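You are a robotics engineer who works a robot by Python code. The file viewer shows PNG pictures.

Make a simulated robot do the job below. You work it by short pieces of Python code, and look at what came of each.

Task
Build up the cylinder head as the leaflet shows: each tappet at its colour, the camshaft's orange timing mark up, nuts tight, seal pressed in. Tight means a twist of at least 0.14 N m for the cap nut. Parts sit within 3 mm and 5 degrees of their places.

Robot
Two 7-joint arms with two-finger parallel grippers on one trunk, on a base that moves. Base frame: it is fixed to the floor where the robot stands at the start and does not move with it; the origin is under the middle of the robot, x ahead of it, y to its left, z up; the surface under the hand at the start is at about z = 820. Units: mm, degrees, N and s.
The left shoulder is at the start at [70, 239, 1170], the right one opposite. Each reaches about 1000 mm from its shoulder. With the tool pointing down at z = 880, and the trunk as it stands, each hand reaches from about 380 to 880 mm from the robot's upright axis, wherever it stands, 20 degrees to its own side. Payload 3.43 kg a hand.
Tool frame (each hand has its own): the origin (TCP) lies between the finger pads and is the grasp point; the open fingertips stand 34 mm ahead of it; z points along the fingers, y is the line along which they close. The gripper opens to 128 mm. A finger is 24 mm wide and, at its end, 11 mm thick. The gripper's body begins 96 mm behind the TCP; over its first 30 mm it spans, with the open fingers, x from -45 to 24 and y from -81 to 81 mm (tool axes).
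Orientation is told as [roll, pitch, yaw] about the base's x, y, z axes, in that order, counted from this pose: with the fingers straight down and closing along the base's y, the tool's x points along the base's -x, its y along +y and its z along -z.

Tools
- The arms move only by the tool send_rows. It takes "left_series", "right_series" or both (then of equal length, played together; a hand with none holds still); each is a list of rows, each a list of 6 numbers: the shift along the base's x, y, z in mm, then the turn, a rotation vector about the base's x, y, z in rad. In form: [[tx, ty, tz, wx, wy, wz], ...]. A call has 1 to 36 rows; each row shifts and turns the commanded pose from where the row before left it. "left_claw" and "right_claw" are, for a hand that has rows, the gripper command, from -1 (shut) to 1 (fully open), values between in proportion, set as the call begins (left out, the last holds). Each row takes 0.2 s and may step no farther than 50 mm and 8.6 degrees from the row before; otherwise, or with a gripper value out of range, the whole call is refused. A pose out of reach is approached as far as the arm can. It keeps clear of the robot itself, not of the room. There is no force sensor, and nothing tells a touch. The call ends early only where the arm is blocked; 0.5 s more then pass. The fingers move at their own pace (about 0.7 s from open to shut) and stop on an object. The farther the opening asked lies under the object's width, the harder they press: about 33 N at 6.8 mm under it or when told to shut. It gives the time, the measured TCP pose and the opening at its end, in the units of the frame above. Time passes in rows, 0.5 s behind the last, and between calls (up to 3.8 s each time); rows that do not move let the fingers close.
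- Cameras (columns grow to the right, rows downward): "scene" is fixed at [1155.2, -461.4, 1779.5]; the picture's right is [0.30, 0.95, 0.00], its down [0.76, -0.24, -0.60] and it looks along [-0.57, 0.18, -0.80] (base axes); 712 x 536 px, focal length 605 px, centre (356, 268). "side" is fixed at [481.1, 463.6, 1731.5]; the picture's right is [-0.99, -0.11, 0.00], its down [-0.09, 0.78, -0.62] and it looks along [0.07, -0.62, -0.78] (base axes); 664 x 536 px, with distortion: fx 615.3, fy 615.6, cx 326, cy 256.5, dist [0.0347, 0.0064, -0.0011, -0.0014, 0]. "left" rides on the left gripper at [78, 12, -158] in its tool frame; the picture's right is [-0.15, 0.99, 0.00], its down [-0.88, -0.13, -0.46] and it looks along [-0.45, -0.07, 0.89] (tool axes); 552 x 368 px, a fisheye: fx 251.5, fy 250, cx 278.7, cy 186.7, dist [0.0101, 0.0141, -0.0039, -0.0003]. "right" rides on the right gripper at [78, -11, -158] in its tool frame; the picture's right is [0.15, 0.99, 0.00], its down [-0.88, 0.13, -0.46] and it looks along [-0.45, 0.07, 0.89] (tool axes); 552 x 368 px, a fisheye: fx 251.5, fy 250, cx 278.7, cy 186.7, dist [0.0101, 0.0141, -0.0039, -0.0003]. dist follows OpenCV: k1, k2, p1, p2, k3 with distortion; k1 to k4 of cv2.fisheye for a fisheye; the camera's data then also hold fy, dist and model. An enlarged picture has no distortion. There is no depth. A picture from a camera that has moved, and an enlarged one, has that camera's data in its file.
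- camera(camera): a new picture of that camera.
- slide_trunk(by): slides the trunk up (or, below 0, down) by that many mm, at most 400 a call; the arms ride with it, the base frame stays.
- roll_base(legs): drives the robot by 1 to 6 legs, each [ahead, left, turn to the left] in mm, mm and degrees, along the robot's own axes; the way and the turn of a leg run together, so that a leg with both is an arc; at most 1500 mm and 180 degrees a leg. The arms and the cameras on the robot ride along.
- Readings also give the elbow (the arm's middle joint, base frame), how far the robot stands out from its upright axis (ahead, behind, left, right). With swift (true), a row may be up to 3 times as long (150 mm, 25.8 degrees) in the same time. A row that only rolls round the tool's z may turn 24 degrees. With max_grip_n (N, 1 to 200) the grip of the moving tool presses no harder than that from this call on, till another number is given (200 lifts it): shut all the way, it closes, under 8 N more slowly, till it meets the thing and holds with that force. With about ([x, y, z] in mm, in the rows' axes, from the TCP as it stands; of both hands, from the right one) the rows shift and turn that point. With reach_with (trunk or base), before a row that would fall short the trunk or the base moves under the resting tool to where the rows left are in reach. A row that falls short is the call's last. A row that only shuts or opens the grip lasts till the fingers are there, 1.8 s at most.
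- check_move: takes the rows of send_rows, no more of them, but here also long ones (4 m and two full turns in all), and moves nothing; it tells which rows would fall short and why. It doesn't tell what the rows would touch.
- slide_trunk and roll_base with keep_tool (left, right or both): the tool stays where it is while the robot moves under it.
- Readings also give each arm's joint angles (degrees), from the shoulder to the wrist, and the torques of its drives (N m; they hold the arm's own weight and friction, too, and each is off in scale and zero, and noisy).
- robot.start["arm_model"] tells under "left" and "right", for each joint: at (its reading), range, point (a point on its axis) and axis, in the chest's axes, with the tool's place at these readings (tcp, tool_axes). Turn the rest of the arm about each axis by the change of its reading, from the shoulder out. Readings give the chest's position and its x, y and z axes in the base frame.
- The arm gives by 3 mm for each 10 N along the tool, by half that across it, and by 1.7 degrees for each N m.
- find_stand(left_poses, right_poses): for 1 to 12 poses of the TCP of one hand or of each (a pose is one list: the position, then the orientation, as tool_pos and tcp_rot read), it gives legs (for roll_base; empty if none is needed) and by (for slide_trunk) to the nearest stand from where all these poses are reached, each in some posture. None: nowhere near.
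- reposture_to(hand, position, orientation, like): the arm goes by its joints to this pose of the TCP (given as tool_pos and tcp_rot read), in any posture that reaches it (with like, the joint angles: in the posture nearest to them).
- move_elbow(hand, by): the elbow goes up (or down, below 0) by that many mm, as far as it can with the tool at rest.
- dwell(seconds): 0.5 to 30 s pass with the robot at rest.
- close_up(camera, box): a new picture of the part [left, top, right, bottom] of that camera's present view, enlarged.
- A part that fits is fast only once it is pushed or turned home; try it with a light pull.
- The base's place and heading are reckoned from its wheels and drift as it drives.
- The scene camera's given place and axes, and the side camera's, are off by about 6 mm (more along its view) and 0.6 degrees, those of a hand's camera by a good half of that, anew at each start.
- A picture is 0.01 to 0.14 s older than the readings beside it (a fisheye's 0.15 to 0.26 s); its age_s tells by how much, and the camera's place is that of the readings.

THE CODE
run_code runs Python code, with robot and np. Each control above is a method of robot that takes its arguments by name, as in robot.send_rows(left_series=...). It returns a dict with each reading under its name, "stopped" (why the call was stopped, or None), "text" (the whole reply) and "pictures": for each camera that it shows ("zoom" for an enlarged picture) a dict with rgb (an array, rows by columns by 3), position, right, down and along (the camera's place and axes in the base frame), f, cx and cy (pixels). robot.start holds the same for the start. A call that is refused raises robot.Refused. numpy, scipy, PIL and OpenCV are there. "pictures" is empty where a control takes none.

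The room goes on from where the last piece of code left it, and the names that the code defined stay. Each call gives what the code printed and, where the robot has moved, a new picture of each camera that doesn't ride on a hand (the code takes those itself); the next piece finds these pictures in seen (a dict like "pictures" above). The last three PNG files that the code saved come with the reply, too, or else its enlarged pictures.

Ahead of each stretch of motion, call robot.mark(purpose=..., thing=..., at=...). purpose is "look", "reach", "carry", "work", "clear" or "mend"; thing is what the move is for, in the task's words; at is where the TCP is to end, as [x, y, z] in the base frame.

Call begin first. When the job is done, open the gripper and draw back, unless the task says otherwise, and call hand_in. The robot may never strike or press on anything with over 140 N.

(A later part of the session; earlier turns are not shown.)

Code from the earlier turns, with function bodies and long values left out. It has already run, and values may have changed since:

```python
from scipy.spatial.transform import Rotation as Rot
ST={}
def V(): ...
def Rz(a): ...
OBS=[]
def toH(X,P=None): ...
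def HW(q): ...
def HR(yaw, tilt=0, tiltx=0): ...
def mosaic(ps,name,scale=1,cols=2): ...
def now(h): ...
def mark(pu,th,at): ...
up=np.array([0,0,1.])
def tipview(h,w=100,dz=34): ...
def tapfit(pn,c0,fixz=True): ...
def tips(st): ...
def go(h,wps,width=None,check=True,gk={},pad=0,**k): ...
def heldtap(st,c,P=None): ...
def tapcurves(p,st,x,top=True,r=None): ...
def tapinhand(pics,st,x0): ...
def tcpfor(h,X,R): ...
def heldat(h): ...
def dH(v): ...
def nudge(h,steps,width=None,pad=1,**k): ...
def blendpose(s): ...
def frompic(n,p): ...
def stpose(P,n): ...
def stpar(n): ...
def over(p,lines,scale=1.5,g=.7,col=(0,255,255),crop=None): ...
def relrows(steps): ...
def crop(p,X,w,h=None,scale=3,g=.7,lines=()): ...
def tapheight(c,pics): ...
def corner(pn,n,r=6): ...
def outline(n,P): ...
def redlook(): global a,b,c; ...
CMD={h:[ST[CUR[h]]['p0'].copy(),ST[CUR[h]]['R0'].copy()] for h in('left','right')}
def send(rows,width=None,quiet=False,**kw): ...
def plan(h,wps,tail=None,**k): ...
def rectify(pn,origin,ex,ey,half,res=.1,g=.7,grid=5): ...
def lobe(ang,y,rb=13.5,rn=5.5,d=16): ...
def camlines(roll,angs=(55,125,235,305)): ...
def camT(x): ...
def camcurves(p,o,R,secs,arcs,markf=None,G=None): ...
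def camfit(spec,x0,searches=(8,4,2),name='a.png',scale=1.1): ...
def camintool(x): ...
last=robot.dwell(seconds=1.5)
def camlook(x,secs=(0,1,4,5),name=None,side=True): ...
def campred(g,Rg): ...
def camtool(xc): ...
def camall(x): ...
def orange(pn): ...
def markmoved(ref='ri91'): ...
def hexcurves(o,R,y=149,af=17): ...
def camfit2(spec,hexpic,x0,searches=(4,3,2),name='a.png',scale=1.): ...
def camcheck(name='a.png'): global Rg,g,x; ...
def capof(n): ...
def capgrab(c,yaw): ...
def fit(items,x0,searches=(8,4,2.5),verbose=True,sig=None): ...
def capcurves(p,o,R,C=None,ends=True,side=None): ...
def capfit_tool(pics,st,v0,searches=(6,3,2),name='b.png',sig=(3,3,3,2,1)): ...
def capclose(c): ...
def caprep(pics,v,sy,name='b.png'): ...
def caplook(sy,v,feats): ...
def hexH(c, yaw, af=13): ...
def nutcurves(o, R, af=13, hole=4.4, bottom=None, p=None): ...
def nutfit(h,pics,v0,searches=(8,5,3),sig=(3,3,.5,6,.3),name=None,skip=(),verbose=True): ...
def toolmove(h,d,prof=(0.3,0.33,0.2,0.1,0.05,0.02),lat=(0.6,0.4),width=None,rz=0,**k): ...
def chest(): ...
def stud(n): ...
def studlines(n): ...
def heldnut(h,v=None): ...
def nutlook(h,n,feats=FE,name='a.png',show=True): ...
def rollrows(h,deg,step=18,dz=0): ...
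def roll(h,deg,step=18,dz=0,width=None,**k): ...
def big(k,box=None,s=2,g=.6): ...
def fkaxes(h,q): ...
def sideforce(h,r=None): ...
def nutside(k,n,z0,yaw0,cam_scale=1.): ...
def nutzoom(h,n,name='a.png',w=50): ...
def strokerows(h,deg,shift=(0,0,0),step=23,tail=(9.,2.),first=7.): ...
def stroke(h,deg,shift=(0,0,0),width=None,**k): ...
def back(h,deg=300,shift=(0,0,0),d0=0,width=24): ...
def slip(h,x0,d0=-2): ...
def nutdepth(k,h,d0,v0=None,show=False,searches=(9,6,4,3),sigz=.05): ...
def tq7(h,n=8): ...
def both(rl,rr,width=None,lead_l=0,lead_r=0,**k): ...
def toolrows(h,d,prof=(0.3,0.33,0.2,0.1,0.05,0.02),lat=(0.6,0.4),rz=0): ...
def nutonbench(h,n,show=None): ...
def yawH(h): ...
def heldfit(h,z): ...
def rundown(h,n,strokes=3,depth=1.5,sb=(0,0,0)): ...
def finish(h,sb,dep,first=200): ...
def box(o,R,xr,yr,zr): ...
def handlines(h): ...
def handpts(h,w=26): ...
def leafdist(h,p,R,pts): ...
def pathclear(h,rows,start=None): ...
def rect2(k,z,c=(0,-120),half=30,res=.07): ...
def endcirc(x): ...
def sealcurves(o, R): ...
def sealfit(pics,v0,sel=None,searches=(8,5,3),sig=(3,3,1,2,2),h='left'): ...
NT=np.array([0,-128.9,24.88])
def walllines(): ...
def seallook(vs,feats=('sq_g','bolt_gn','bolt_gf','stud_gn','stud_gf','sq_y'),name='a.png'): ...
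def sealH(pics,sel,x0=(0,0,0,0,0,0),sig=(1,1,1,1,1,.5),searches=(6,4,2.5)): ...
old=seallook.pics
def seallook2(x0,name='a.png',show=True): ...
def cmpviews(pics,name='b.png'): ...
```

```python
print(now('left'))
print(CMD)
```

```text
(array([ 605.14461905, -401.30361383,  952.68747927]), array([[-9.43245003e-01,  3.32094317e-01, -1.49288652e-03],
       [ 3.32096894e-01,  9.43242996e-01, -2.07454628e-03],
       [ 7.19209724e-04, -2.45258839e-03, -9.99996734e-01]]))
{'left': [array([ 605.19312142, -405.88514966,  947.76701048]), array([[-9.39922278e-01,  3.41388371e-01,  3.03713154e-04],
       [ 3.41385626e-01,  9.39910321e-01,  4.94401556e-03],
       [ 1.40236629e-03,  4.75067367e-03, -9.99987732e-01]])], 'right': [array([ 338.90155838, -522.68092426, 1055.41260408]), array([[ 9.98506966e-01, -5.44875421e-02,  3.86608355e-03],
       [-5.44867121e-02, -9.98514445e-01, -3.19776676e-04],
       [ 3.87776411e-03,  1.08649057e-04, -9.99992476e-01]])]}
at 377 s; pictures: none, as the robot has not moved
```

```python
p,R=now('left'); print(toH(p).round(2), sideforce('left')[0].round(1))
mark('work','seal',p)
r=nudge('left',[(0,0,-1),(0,0,-1),(0,0,0),(0,0,1.5),(0,0,2),(0,0,2),(0,0,1.5),(0,0,1.0),(0,0,.6)],pad=1)
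print(toH(now('left')[0]).round(2), sideforce('left')[0].round(1), np.round(last['left_joint torques'],2))
x=seallook2((0,0,0,0,0,0)); print(np.round(x,2))
from PIL import Image
A=[cmpviews(seallook2.pics),cmpviews(old[1:])]
Image.fromarray(np.hstack(A).astype(np.uint8)).save('b.png')
```

```text
[  23.37 -128.91   47.13] [2.2 0.8]
t 378.8 L329 H [  22.84 -130.14   47.79]  err [-0.52 -1.23 -5.94] rot [ 0.04  0.03 -0.12] w 14.9 read-pic [-0.8 -0.9 -0.1] 
   q [94.2, -6.7, -93.2, 71.8, -85.1, 87.6, -102.5] tq [26.8, 1.15, 10.52, -1.61, 0.15, 0.0, 0.02] chest z 1170.4
   meas-cmd [-2.   3.1 -1.8] [-0.38 -0.01  0.4 ]
[  22.84 -130.14   47.79] [0.  0.8] [ 2.680e+01  1.150e+00  1.052e+01 -1.610e+00  1.500e-01  0.000e+00
  2.000e-02]
le428 sq_g(-2.5,-0.4|0.80) stud_gf(-2.9,1.1|0.67) sq_y(-1.2,-0.4|0.86)
rms 0.43 of 507 outliers [('L_cam', 'tb', [-1.1, 2.4]), ('le108', 'n2', [1.7, 2.8])]
   le428 3 rms 0.67
t 378.8 L329 H [  23.07 -129.14   47.32]  err [-0.28 -0.24 -6.39] rot [-0.01 -0.02 -0.1 ] w 14.9 read-pic [-0.8 -0.9 -0.1] 
   q [94.2, -6.7, -93.2, 71.8, -85.1, 87.6, -102.5] tq [26.8, 1.15, 10.52, -1.61, 0.15, 0.0, 0.02] chest z 1170.4
  fit [-0.35, -0.42, 0.04, -0.17, 0.2, -0.22] n 236 med 0.48
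   seal in tool [23.41 -0.46 22.41] side force [0.  0.8]
[-0.35 -0.42  0.04 -0.17  0.2  -0.22]
at 379 s; pictures: scene, side, a.png, b.png
```

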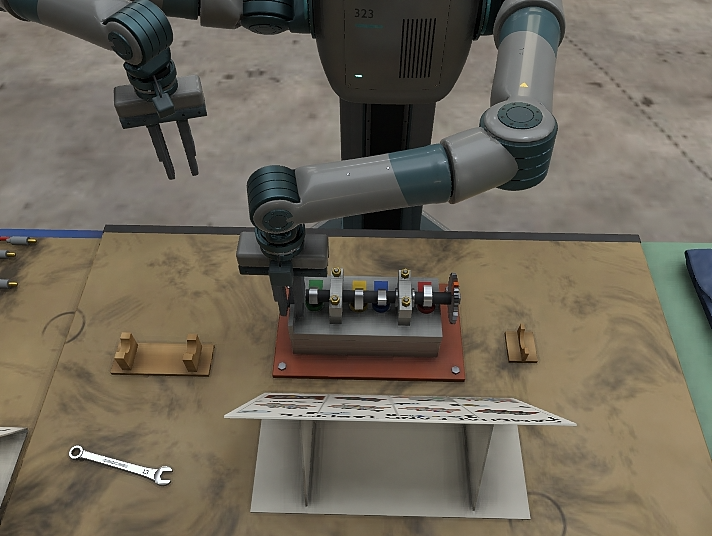

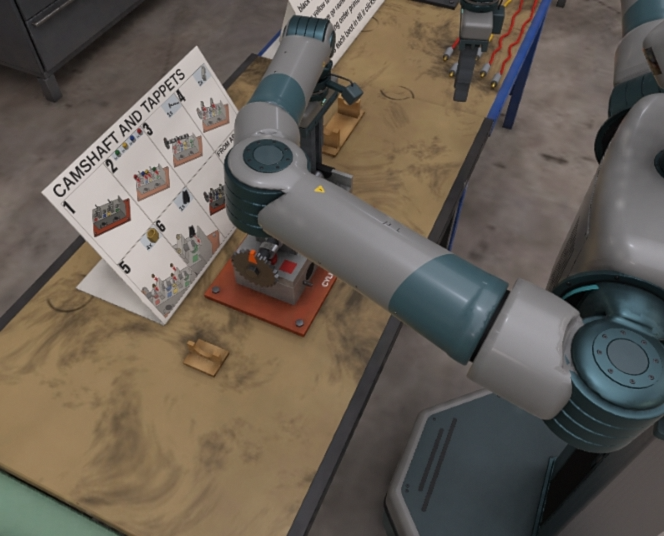

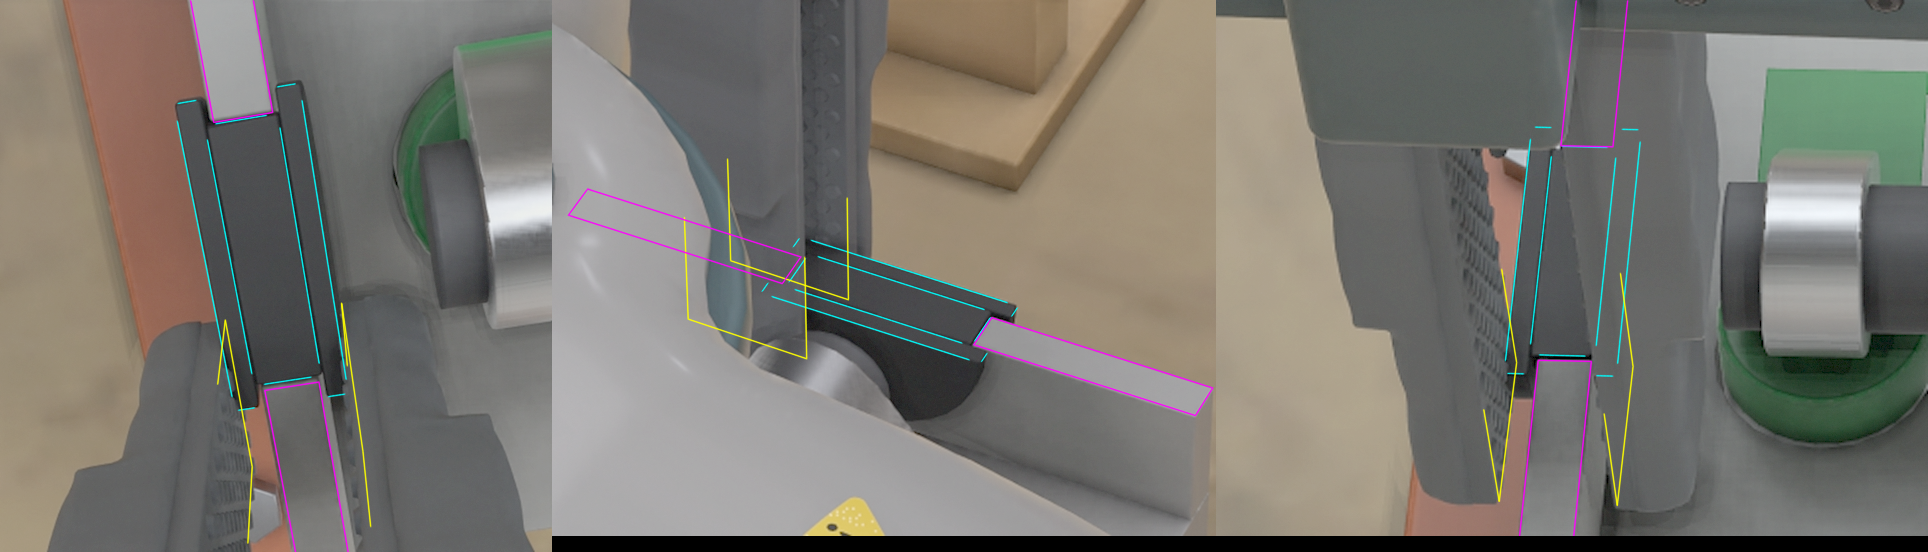

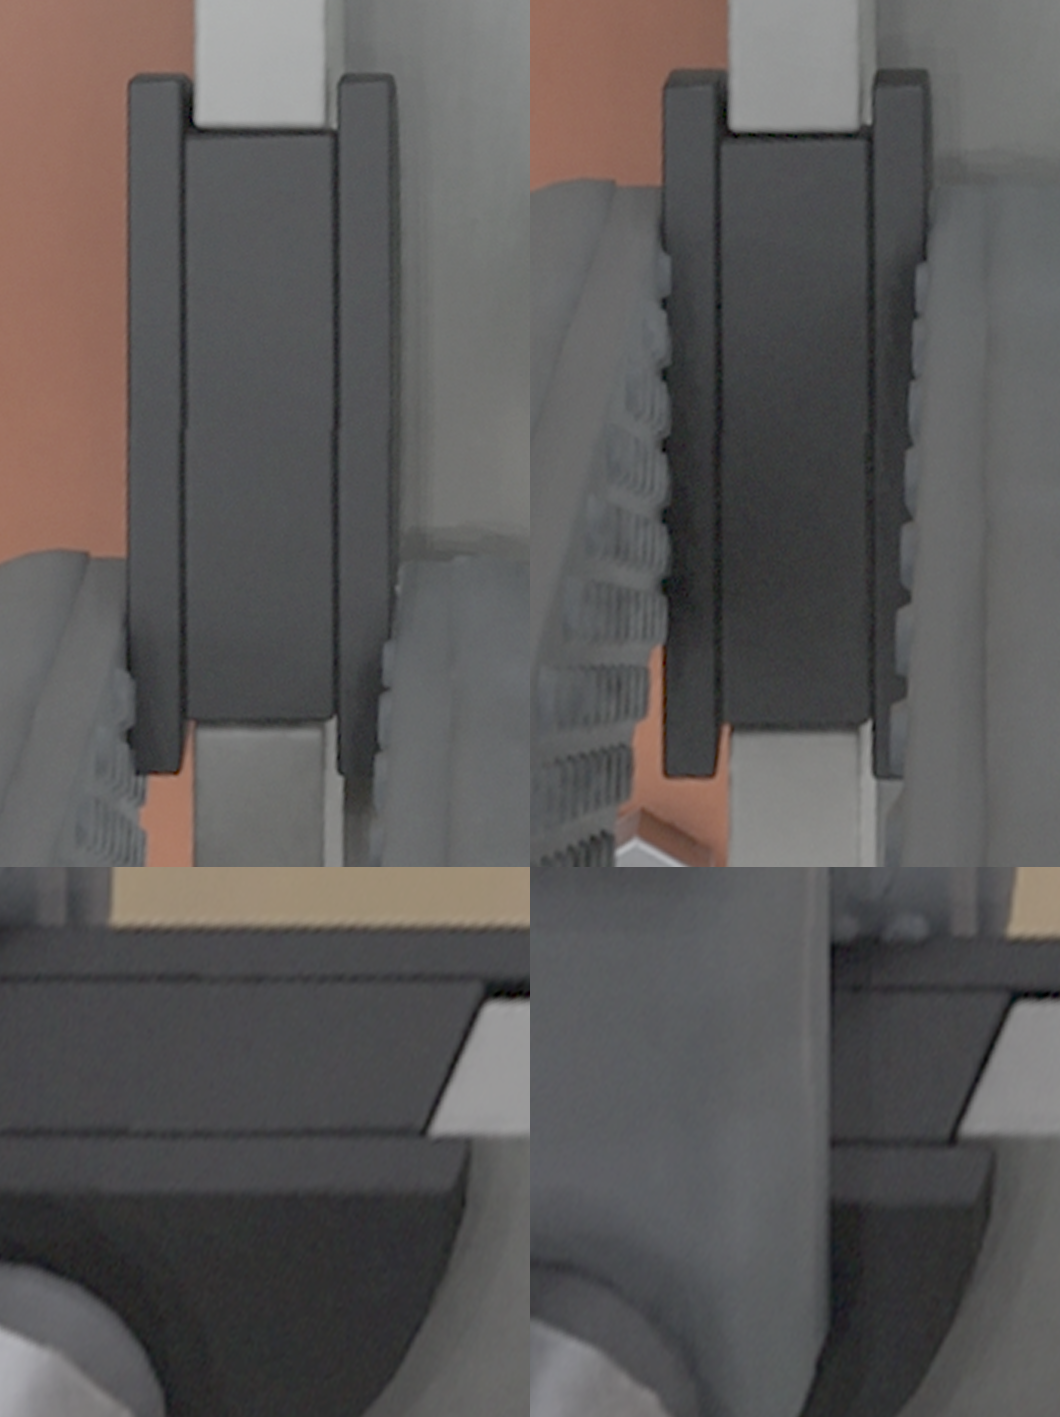

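```python
ks=[k for k in ST if k.startswith('L') and 'cmd' in ST[k]]
print(ST[ks[-1]].keys())
Hm=Rz(V()['H'][3])
for k in ks[-32:]:
    s=ST[k]; p,R=stpose(V(),k)
    e=Hm.T@(s['p0']-s['cmd'][0]); er=Hm.T@Rot.from_matrix(s['R0']@s['cmd'][1].T).as_rotvec(degrees=True)
    print(k,'H',toH(p).round(2),'raw',toH(s['p0']).round(1),'cmd',toH(s['cmd'][0]).round(1),'m-c',e.round(1),er.round(2),'rot',(Hm.T@Rot.from_matrix(R@HR(0).T).as_rotvec(degrees=True)).round(2), s.get('w'), s.get('t'))
```

```text
dict_keys(['h', 'p', 'R', 'w', 'K', 'q', 'tq', 'pr', 'Rr', 'p0', 'R0', 'cmd'])
L267 H [28.08 57.72 86.85] raw [28.1 57.7 85.9] cmd [30.  52.7 85.9] m-c [-1.9  5.   0. ] [-0.09 -0.06  0.  ] rot [  0.28   0.15 -49.94] 12.0 None
L269 H [28.36 56.54 84.77] raw [28.4 56.7 83.8] cmd [30. 53. 86.] m-c [-1.6  3.7 -2.2] [0.03 0.53 0.39] rot [  -0.28    0.8  -109.57] 24.1 None
L271 H [28.24 57.57 84.22] raw [28.3 57.6 83.2] cmd [30.  52.7 85.5] m-c [-1.8  4.9 -2.2] [ 0.09 -0.39  0.15] rot [ 0.31 -0.5  50.2 ] 12.1 None
L273 H [29.05 56.63 84.68] raw [29.1 56.6 83.7] cmd [30.  52.7 85.5] m-c [-1.   3.9 -1.8] [-0.12 -0.16  0.71] rot [  0.29  -0.05 -11.24] 13.0 None
L275 H [27.82 57.11 85.41] raw [27.8 57.1 84.4] cmd [30.  52.7 85.5] m-c [-2.2  4.4 -1. ] [ 0.05 -0.14  0.09] rot [ 4.500e-01 -1.000e-02 -1.186e+01] 27.2 None
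L277 H [3.1950e+01 2.7037e+02 2.2000e-01] raw [ 31.7 270.3  -0.8] cmd [ 32.4 265.1   1.4] m-c [-0.6  5.3 -2.1] [-0.29 -0.05  0.1 ] rot [-0.37  0.07 -0.01] 27.2 None
L279 H [ 30.2  269.64 -23.3 ] raw [ 29.9 269.6 -24.3] cmd [ 31.3 264.5 -23.9] m-c [-1.3  5.1 -0.4] [-0.31 -0.04  0.16] rot [-0.39  0.07  0.05] 27.2 None
L281 H [ 29.3  269.53 -24.03] raw [ 29.  269.5 -25. ] cmd [ 31.3 264.5 -23.9] m-c [-2.2  5.  -1.1] [-0.27  0.01  0.18] rot [-0.34  0.12  0.08] 15.1 None
L283 H [-1.0000e-01 -1.3208e+02  7.3490e+01] raw [  -0.5 -132.1   72.4] cmd [   1.8 -134.    74.7] m-c [-2.3  1.9 -2.2] [-0.32 -0.2   0.36] rot [-0.04 -0.19  0.13] 15.1 None
L285 H [   0.3  -128.24   67.38] raw [   0.4 -128.5   66.3] cmd [   1.8 -131.5   68.5] m-c [-1.4  3.1 -2.2] [-0.28 -0.21  0.37] rot [-0.01 -0.18  0.15] 15.0 None
L287 H [   0.72 -128.15   64.07] raw [   1.2 -128.1   62.7] cmd [   1.6 -131.7   64.5] m-c [-0.3  3.6 -1.8] [-0.31 -0.22  0.37] rot [-0.01 -0.16  0.16] 15.0 None
L289 H [  -1.08 -128.77   60.28] raw [  -1.1 -129.1   59. ] cmd [   1.  -132.    59.7] m-c [-2.   2.9 -0.7] [-0.28 -0.21  0.37] rot [ 0.01 -0.17  0.15] 15.0 None
L291 H [  -0.95 -128.88   51.27] raw [  -1.2 -128.5   50.1] cmd [   1.3 -132.    50.1] m-c [-2.5  3.6  0. ] [-0.58 -0.18  0.28] rot [-0.29 -0.14  0.06] 15.1 None
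L293 H [  -0.85 -128.73   50.62] raw [  -1.2 -128.5   50.1] cmd [   1.6 -132.    42.1] m-c [-2.8  3.5  8. ] [-0.56 -0.27  0.29] rot [-0.3  -0.25  0.06] 15.0 None
L295 H [  -0.61 -128.73   50.65] raw [  -0.3 -128.8   50.1] cmd [   1.6 -132.    54.1] m-c [-1.9  3.2 -3.9] [-0.37 -0.16  0.33] rot [-0.13 -0.14  0.15] 15.0 None
L297 H [  -0.9  -129.11   55.03] raw [  -1.3 -129.8   54.2] cmd [   1.6 -132.    55.7] m-c [-3.   2.2 -1.4] [-0.33 -0.15  0.24] rot [-0.07 -0.15  0.02] 15.0 None
L299 H [  -0.23 -128.64   64.53] raw [   0.2 -128.8   65. ] cmd [   1.7 -131.9   65. ] m-c [-1.5  3.1  0. ] [-0.24 -0.17  0.33] rot [ 0.01 -0.15  0.13] 15.0 None
L301 H [  -0.45 -128.27   59.03] raw [  -0.5 -128.    58.3] cmd [   1.6 -132.    57.9] m-c [-2.1  4.   0.4] [-0.39 -0.12  0.35] rot [-0.13 -0.09  0.13] 15.0 None
L303 H [  -0.34 -128.45   53.25] raw [  -0.  -128.1   52.8] cmd [   1.6 -132.5   54.1] m-c [-1.6  4.5 -1.3] [-0.36 -0.15  0.33] rot [-0.11 -0.11  0.11] 14.8 None
L305 H [  -0.58 -128.73   50.35] raw [  -0.7 -128.7   49.6] cmd [   1.6 -132.7   39.6] m-c [-2.3  4.1 10. ] [-0.44 -0.21  0.34] rot [-0.18 -0.19  0.13] 14.8 None
L307 H [  -0.55 -128.77   50.4 ] raw [  -0.7 -128.7   49.6] cmd [   1.6 -132.7   53.3] m-c [-2.3  4.1 -3.6] [-0.35 -0.14  0.35] rot [-0.09 -0.12  0.14] 14.8 None
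L309 H [  -1.25 -129.5    52.49] raw [  -1.2 -129.5   51.7] cmd [   1.6 -132.7   53.3] m-c [-2.8  3.2 -1.6] [-0.25 -0.15  0.34] rot [ 0.02 -0.12  0.13] 18.9 None
L311 H [   0.33 -129.32   72.73] raw [   0.4 -129.4   71.9] cmd [   1.6 -132.5   74.3] m-c [-1.2  3.1 -2.4] [-0.27 -0.08  0.26] rot [-0.01 -0.05  0.05] 18.9 None
L313 H [  22.9  -129.75   65.56] raw [  23.  -129.2   64.4] cmd [  24.7 -132.7   65.6] m-c [-1.7  3.5 -1.2] [-0.23 -0.11  0.34] rot [ 0.04 -0.01  0.11] 21.6 None
L315 H [  23.15 -128.53   47.01] raw [  23.5 -128.7   46.6] cmd [  25.2 -132.6   47.5] m-c [-1.7  3.9 -0.9] [-0.24 -0.07  0.42] rot [0.03 0.01 0.15] 21.6 None
L317 H [  23.14 -129.05   47.51] raw [  23.2 -129.1   46.7] cmd [  25.2 -132.6   47.5] m-c [-2.   3.5 -0.8] [-0.1  -0.22  0.5 ] rot [ 0.18 -0.13  0.25] 15.0 None
L319 H [  23.28 -128.6    47.16] raw [  23.2 -129.2   46.7] cmd [  25.2 -132.6   49.8] m-c [-2.   3.5 -3.1] [-0.   -0.17  0.57] rot [ 0.27 -0.1   0.27] 15.0 None
L321 H [  23.32 -128.52   60.7 ] raw [  22.8 -127.7   60.5] cmd [  25.2 -132.6   62.2] m-c [-2.4  4.9 -1.7] [-0.37 -0.17  0.26] rot [-0.15 -0.12 -0.82] 14.9 None
L323 H [  23.55 -129.1    55.7 ] raw [  23.4 -129.1   53.8] cmd [  25.3 -133.1   55.1] m-c [-1.9  4.  -1.3] [-0.35 -0.07  0.16] rot [-0.06  0.04 -0.85] 14.9 None
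L325 H [  24.17 -128.41   50.03] raw [  23.7 -128.5   48.6] cmd [  25.3 -133.    49.3] m-c [-1.6  4.6 -0.7] [-0.47 -0.16  0.51] rot [-0.15 -0.06 -0.78] 14.9 None
L327 H [  23.38 -128.91   47.12] raw [  23.3 -128.5   46.7] cmd [  24.9 -133.2   42.2] m-c [-1.5  4.8  4.5] [-0.42 -0.03  0.55] rot [-0.14  0.04 -0.74] 14.9 None
L329 H [  23.07 -129.14   47.32] raw [  22.9 -130.2   47. ] cmd [  24.9 -133.2   48.8] m-c [-2.   3.1 -1.8] [-0.38 -0.01  0.4 ] rot [-0.15  0.02 -0.84] 14.9 None
at 379 s; pictures: none, as the robot has not moved
```

```python
def sv(k): return rectify(k,HW(NT+[0,7.85,0]),dH([-1,0,0]),dH([0,0,-1]),26,.05,.45,0)[200:640,620:1000]
def cv_(k): return rectify(k,HW(NT),dH([0,1,0]),dH([1,0,0]),26,.05,.45,0)[600:1040,330:710]
def lv(k): return rectify(k,HW(NT),dH([0,1,0]),dH([1,0,0]),26,.05,.45,0)[40:480,330:710]
rows=[np.hstack([sv(k) for k in('si395','si407','si411','si427','si431')]),np.hstack([cv_(k) for k in('sc394','sc406','sc410','sc426','sc430')]),np.hstack([lv(k) for k in('le393','le405','le409','le425','le429')])]
Image.fromarray(np.vstack(rows).astype(np.uint8)).save('b.png')
```

```text
at 379 s; pictures: b.png
```

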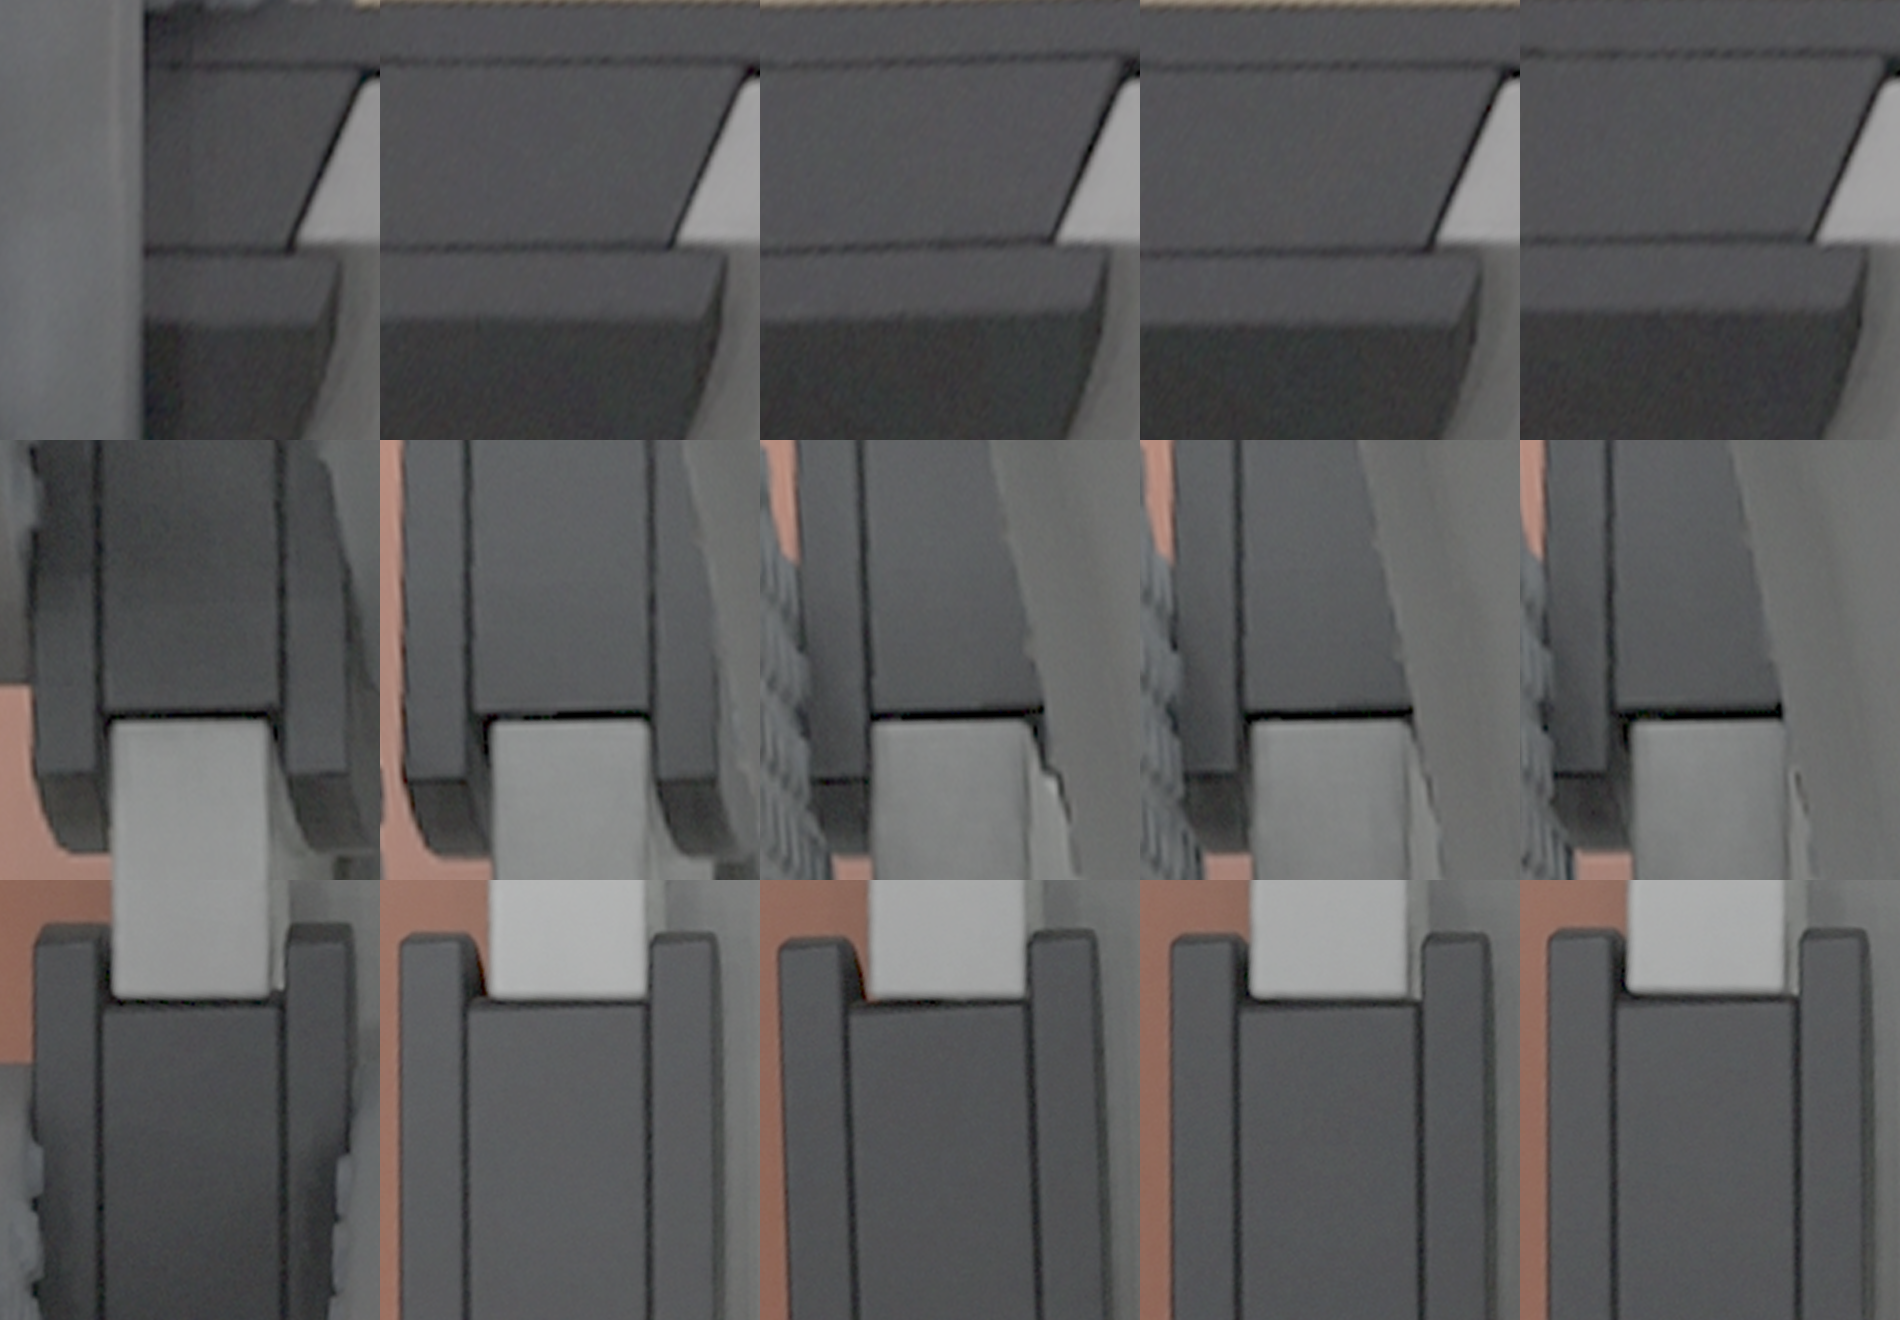

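```python
mark('work','seal',now('left')[0]+[0,0,1.8])
r=nudge('left',[(0,.3,.9),(0,.2,.9)],pad=1)
x=seallook2((0,0,0,0,0,0)); print(np.round(x,2))
b,s1,s2=seallook2.pics
rows=[np.hstack([sv(k) for k in('si395','si407','si427','si431',s1)]),np.hstack([cv_(k) for k in('sc394','sc406','sc426','sc430',s2)]),np.hstack([lv(k) for k in('le393','le405','le425','le429',b)])]
Image.fromarray(np.vstack(rows).astype(np.uint8)).save('b.png')
```

```text
t 379.6 L331 H [  23.6  -128.63   50.07]  err [0.53 0.01 0.95] rot [ 0.02 -0.05  0.06] w 14.9 read-pic [-1.9  0.4  0.9] 
   q [94.4, -6.6, -93.0, 72.0, -85.0, 87.7, -102.5] tq [27.21, 1.74, 9.63, -1.58, 0.17, 0.31, 0.11] chest z 1170.5
   meas-cmd [-1.2  4.  -1.3] [-0.4  -0.11  0.48]
le432 sq_g(1.8,0.7|0.75) stud_gf(4.0,1.8|0.56) sq_y(3.7,-0.2|0.88)
rms 0.43 of 510 outliers [('L_cam', 'tb', [-1.1, 2.4]), ('le108', 'n2', [1.7, 2.8])]
   le432 3 rms 0.60
t 379.6 L331 H [  23.34 -129.42   48.99]  err [ 0.27 -0.77 -0.14] rot [-0.   -0.07  0.02] w 14.9 read-pic [-1.9  0.4  0.9] 
   q [94.4, -6.6, -93.0, 72.0, -85.0, 87.7, -102.5] tq [27.21, 1.74, 9.63, -1.58, 0.17, 0.31, 0.11] chest z 1170.5
  fit [0.3, -0.62, -0.77, 0.04, -2.08, 0.24] n 237 med 0.85
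   seal in tool [23.06 -0.36 24.86] side force [ 0.3 -0.3]
[ 0.3  -0.62 -0.77  0.04 -2.08  0.24]
at 380 s; pictures: scene, side, a.png, b.png
```

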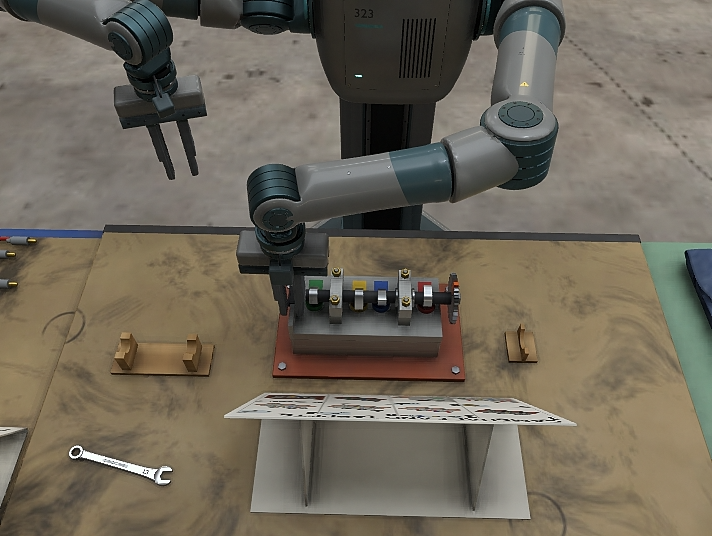

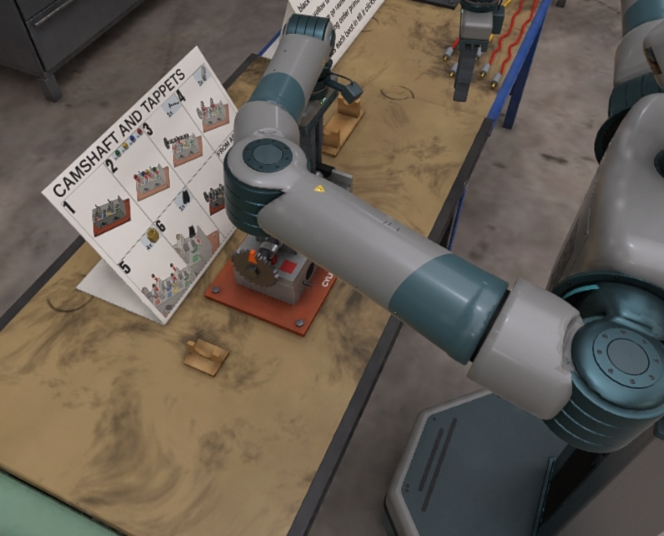

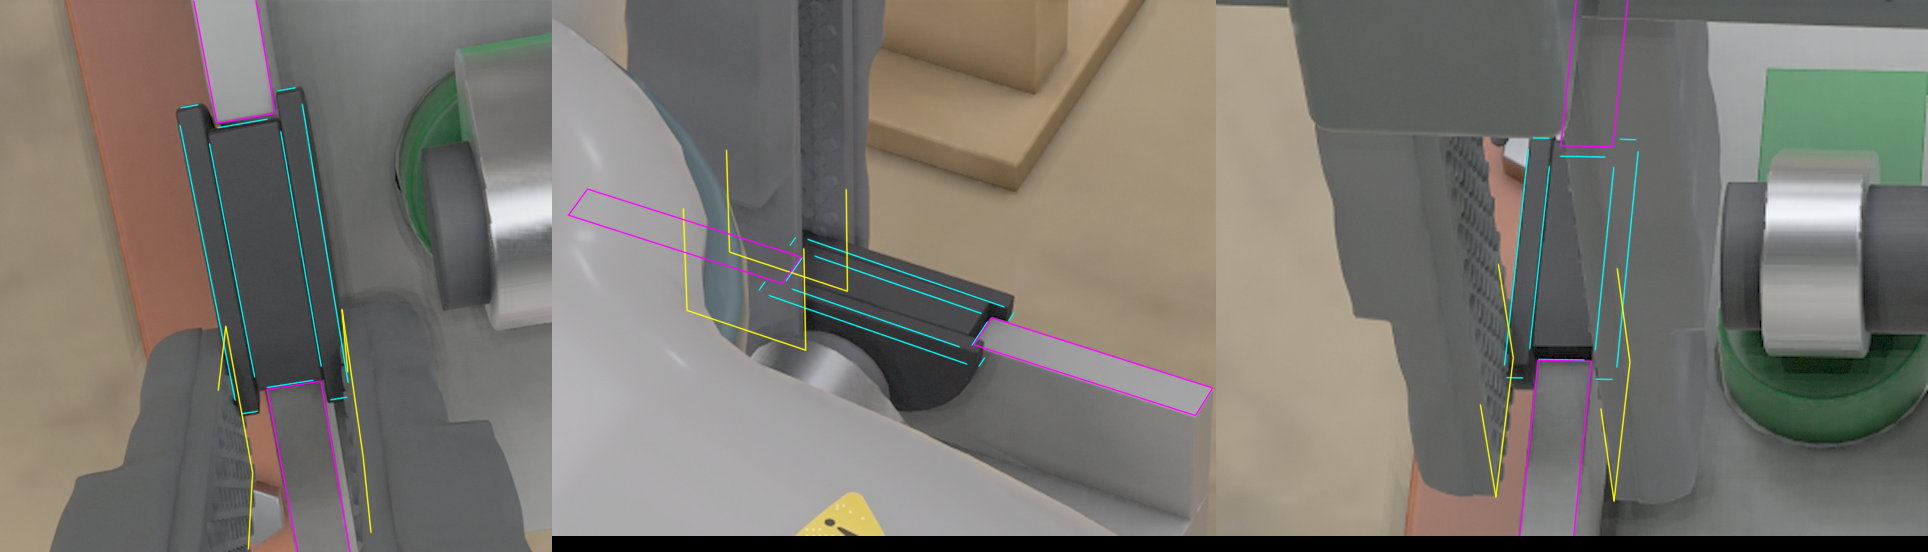

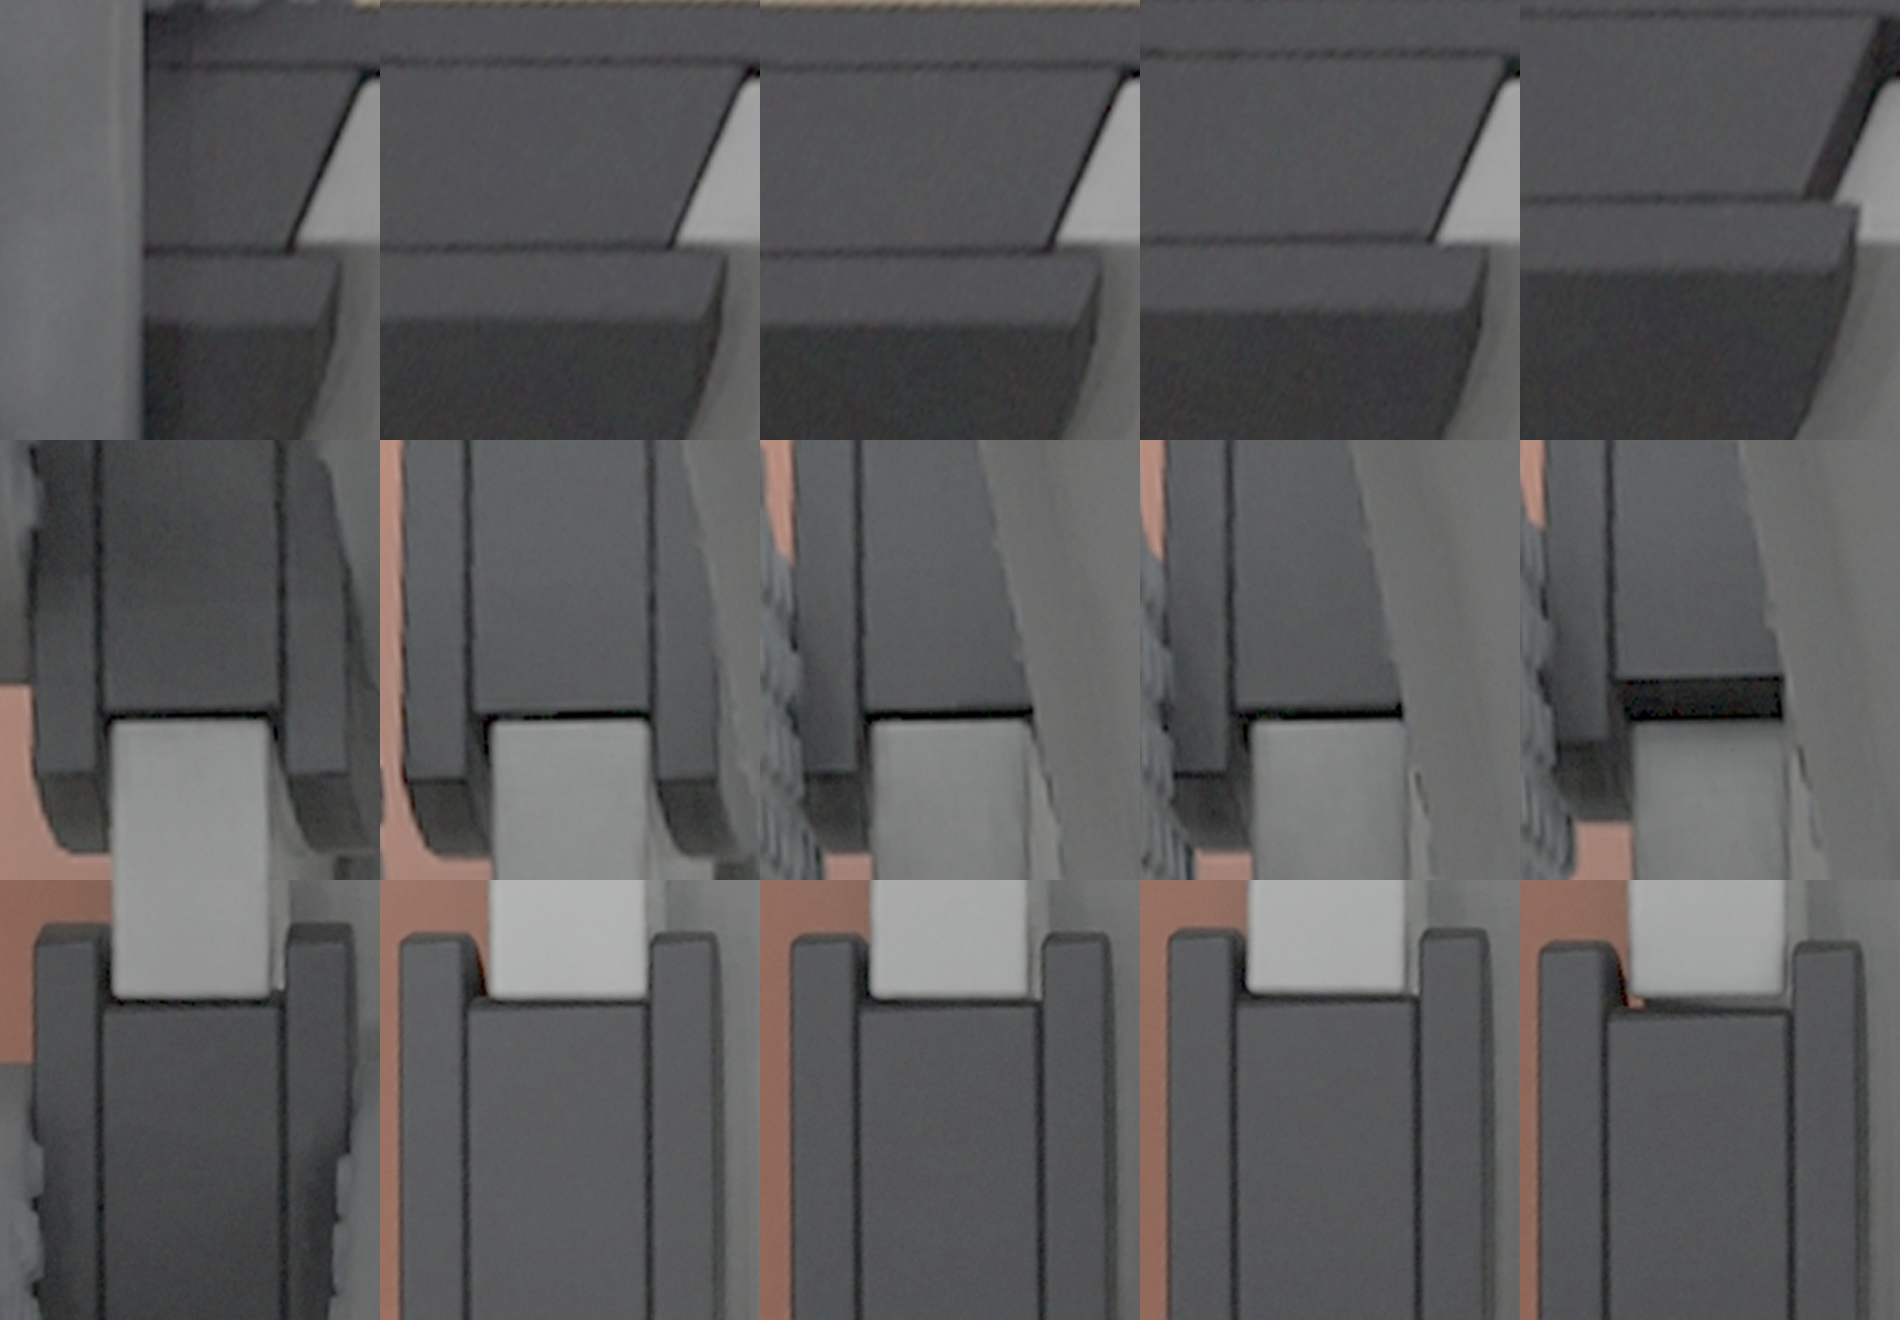

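```python
mark('mend','seal',HW([23.3,-128.9,48.3]))
r=nudge('left',[(0,.2,3),(0,.2,5),(0,0,5),(0,0,2.5),(0,0,0),(0,0,-2.5),(0,0,-5),(0,0,-5),(0,0,-3.5),(0,0,-1.8)],pad=1)
x=seallook2((0,0,1.5,0,0,0)); print(np.round(x,2))
```

```text
t 381.9 L333 H [  23.62 -127.89   48.63]  err [0.28 1.14 1.94] rot [ 0.07 -0.    0.09] w 14.9 read-pic [-2.3 -0.1 -0.5] 
   q [94.2, -6.6, -93.1, 72.0, -85.1, 87.6, -102.5] tq [26.29, 0.82, 9.09, -0.37, 0.12, 0.21, 0.08] chest z 1170.5
   meas-cmd [-1.2  4.4 -0.4] [-0.36 -0.13  0.53]
le436 sq_g(1.6,0.2|1.00) stud_gf(1.1,-1.0|0.69) sq_y(0.6,0.2|0.86)
rms 0.43 of 513 outliers [('L_cam', 'tb', [-1.1, 2.4]), ('le108', 'n2', [1.7, 2.8])]
   le436 3 rms 0.41
t 381.9 L333 H [  23.52 -128.45   49.16]  err [0.16 0.57 2.47] rot [0.09 0.03 0.09] w 14.9 read-pic [-2.3 -0.1 -0.5] 
   q [94.2, -6.6, -93.1, 72.0, -85.1, 87.6, -102.5] tq [26.29, 0.82, 9.09, -0.37, 0.12, 0.21, 0.08] chest z 1170.5
  fit [0.06, 0.3, 1.64, 0.13, -1.41, -0.01] n 238 med 0.44
   seal in tool [23.46 -0.42 22.63] side force [0.1 0.1]
[ 0.06  0.3   1.64  0.13 -1.41 -0.01]
at 382 s; pictures: scene, side, a.png
```

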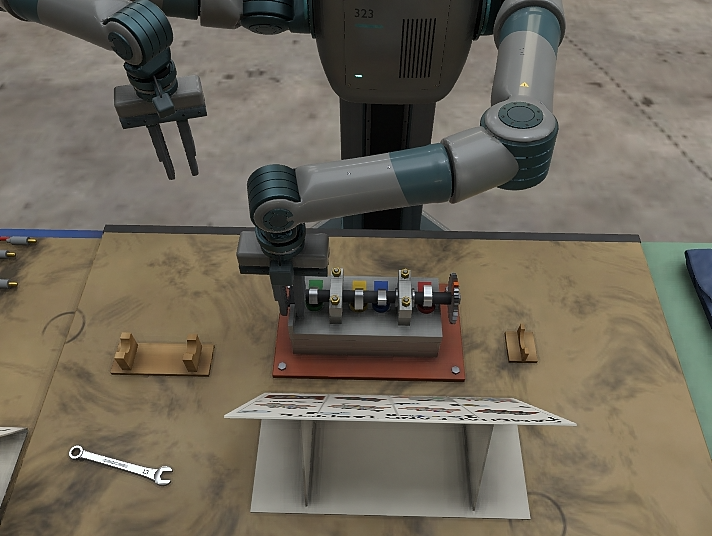

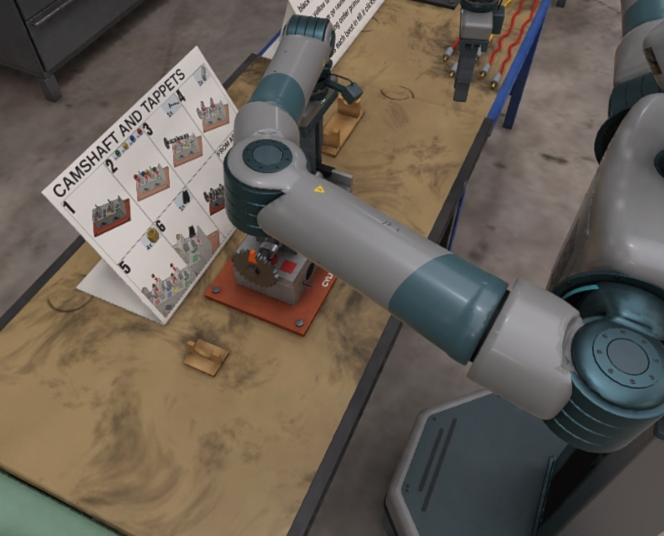

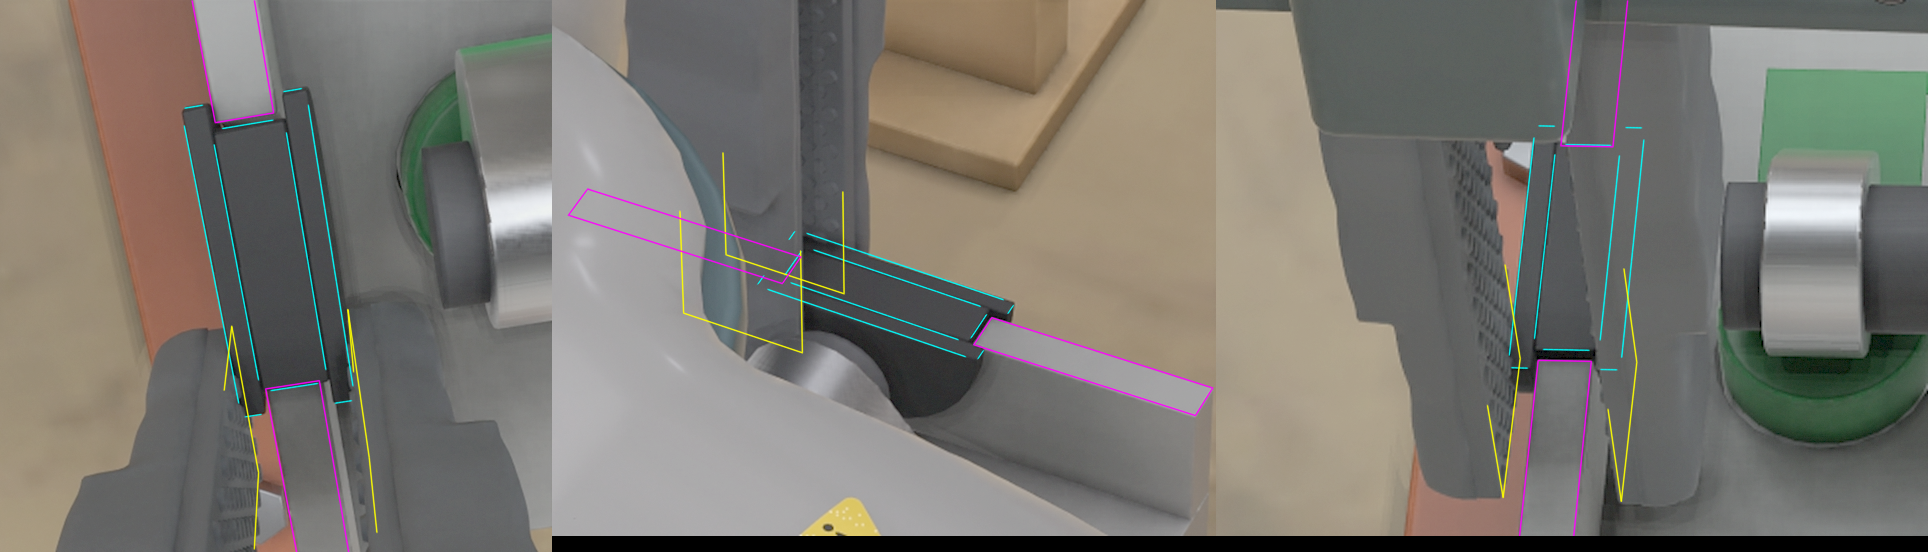

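```python
mark('clear','seal',HW([23.5,-128.6,66]))
r=nudge('left',[(0,0,0),(0,0,0),(0,-.1,4),(0,-.1,8),(0,0,7)],width=21.5,pad=0)
x=seallook2((0,0,0,0,0,0)); print(np.round(x,2))
b,s1,s2=seallook2.pics; loose2=(b,s1,s2)
rows=[np.hstack([sv(k) for k in('si395','si407','si427',s1)]),np.hstack([cv_(k) for k in('sc394','sc406','sc426',s2)]),np.hstack([lv(k) for k in('le393','le405','le425',b)])]
Image.fromarray(np.vstack(rows).astype(np.uint8)).save('b.png')
```

```text
t 383.6 L335 H [  22.84 -128.47   66.46]  err [-0.68  0.18 -1.71] rot [ 0.    0.08 -0.15] w 21.9 read-pic [-0.1  0.9 -0.9] 
   q [95.5, -6.7, -92.2, 71.6, -84.1, 88.8, -102.7] tq [26.77, 0.88, 9.72, -1.6, 0.29, 0.26, 0.03] chest z 1170.5
   meas-cmd [-2.   4.  -1.6] [-0.34 -0.03  0.39]
le440 sq_g(1.4,-1.0|0.50)! stud_gf(-1.9,0.0|0.31)! sq_y(5.7,-2.7|0.50)!
rms 0.43 of 513 outliers [('L_cam', 'tb', [-1.1, 2.4]), ('le108', 'n2', [1.7, 2.8])]
t 383.6 L335 H [  22.84 -128.47   66.46]  err [-0.68  0.18 -1.71] rot [ 0.    0.08 -0.15] w 21.9 read-pic [-0.1  0.9 -0.9] 
   q [95.5, -6.7, -92.2, 71.6, -84.1, 88.8, -102.7] tq [26.77, 0.88, 9.72, -1.6, 0.29, 0.26, 0.03] chest z 1170.5
  fit [-0.55, 0.18, 0.77, -0.22, -0.85, -0.04] n 241 med 0.83
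   seal in tool [23.34 -0.57 40.83] side force [ 0.7 -0. ]
[-0.55  0.18  0.77 -0.22 -0.85 -0.04]
at 384 s; pictures: scene, side, a.png, b.png
```

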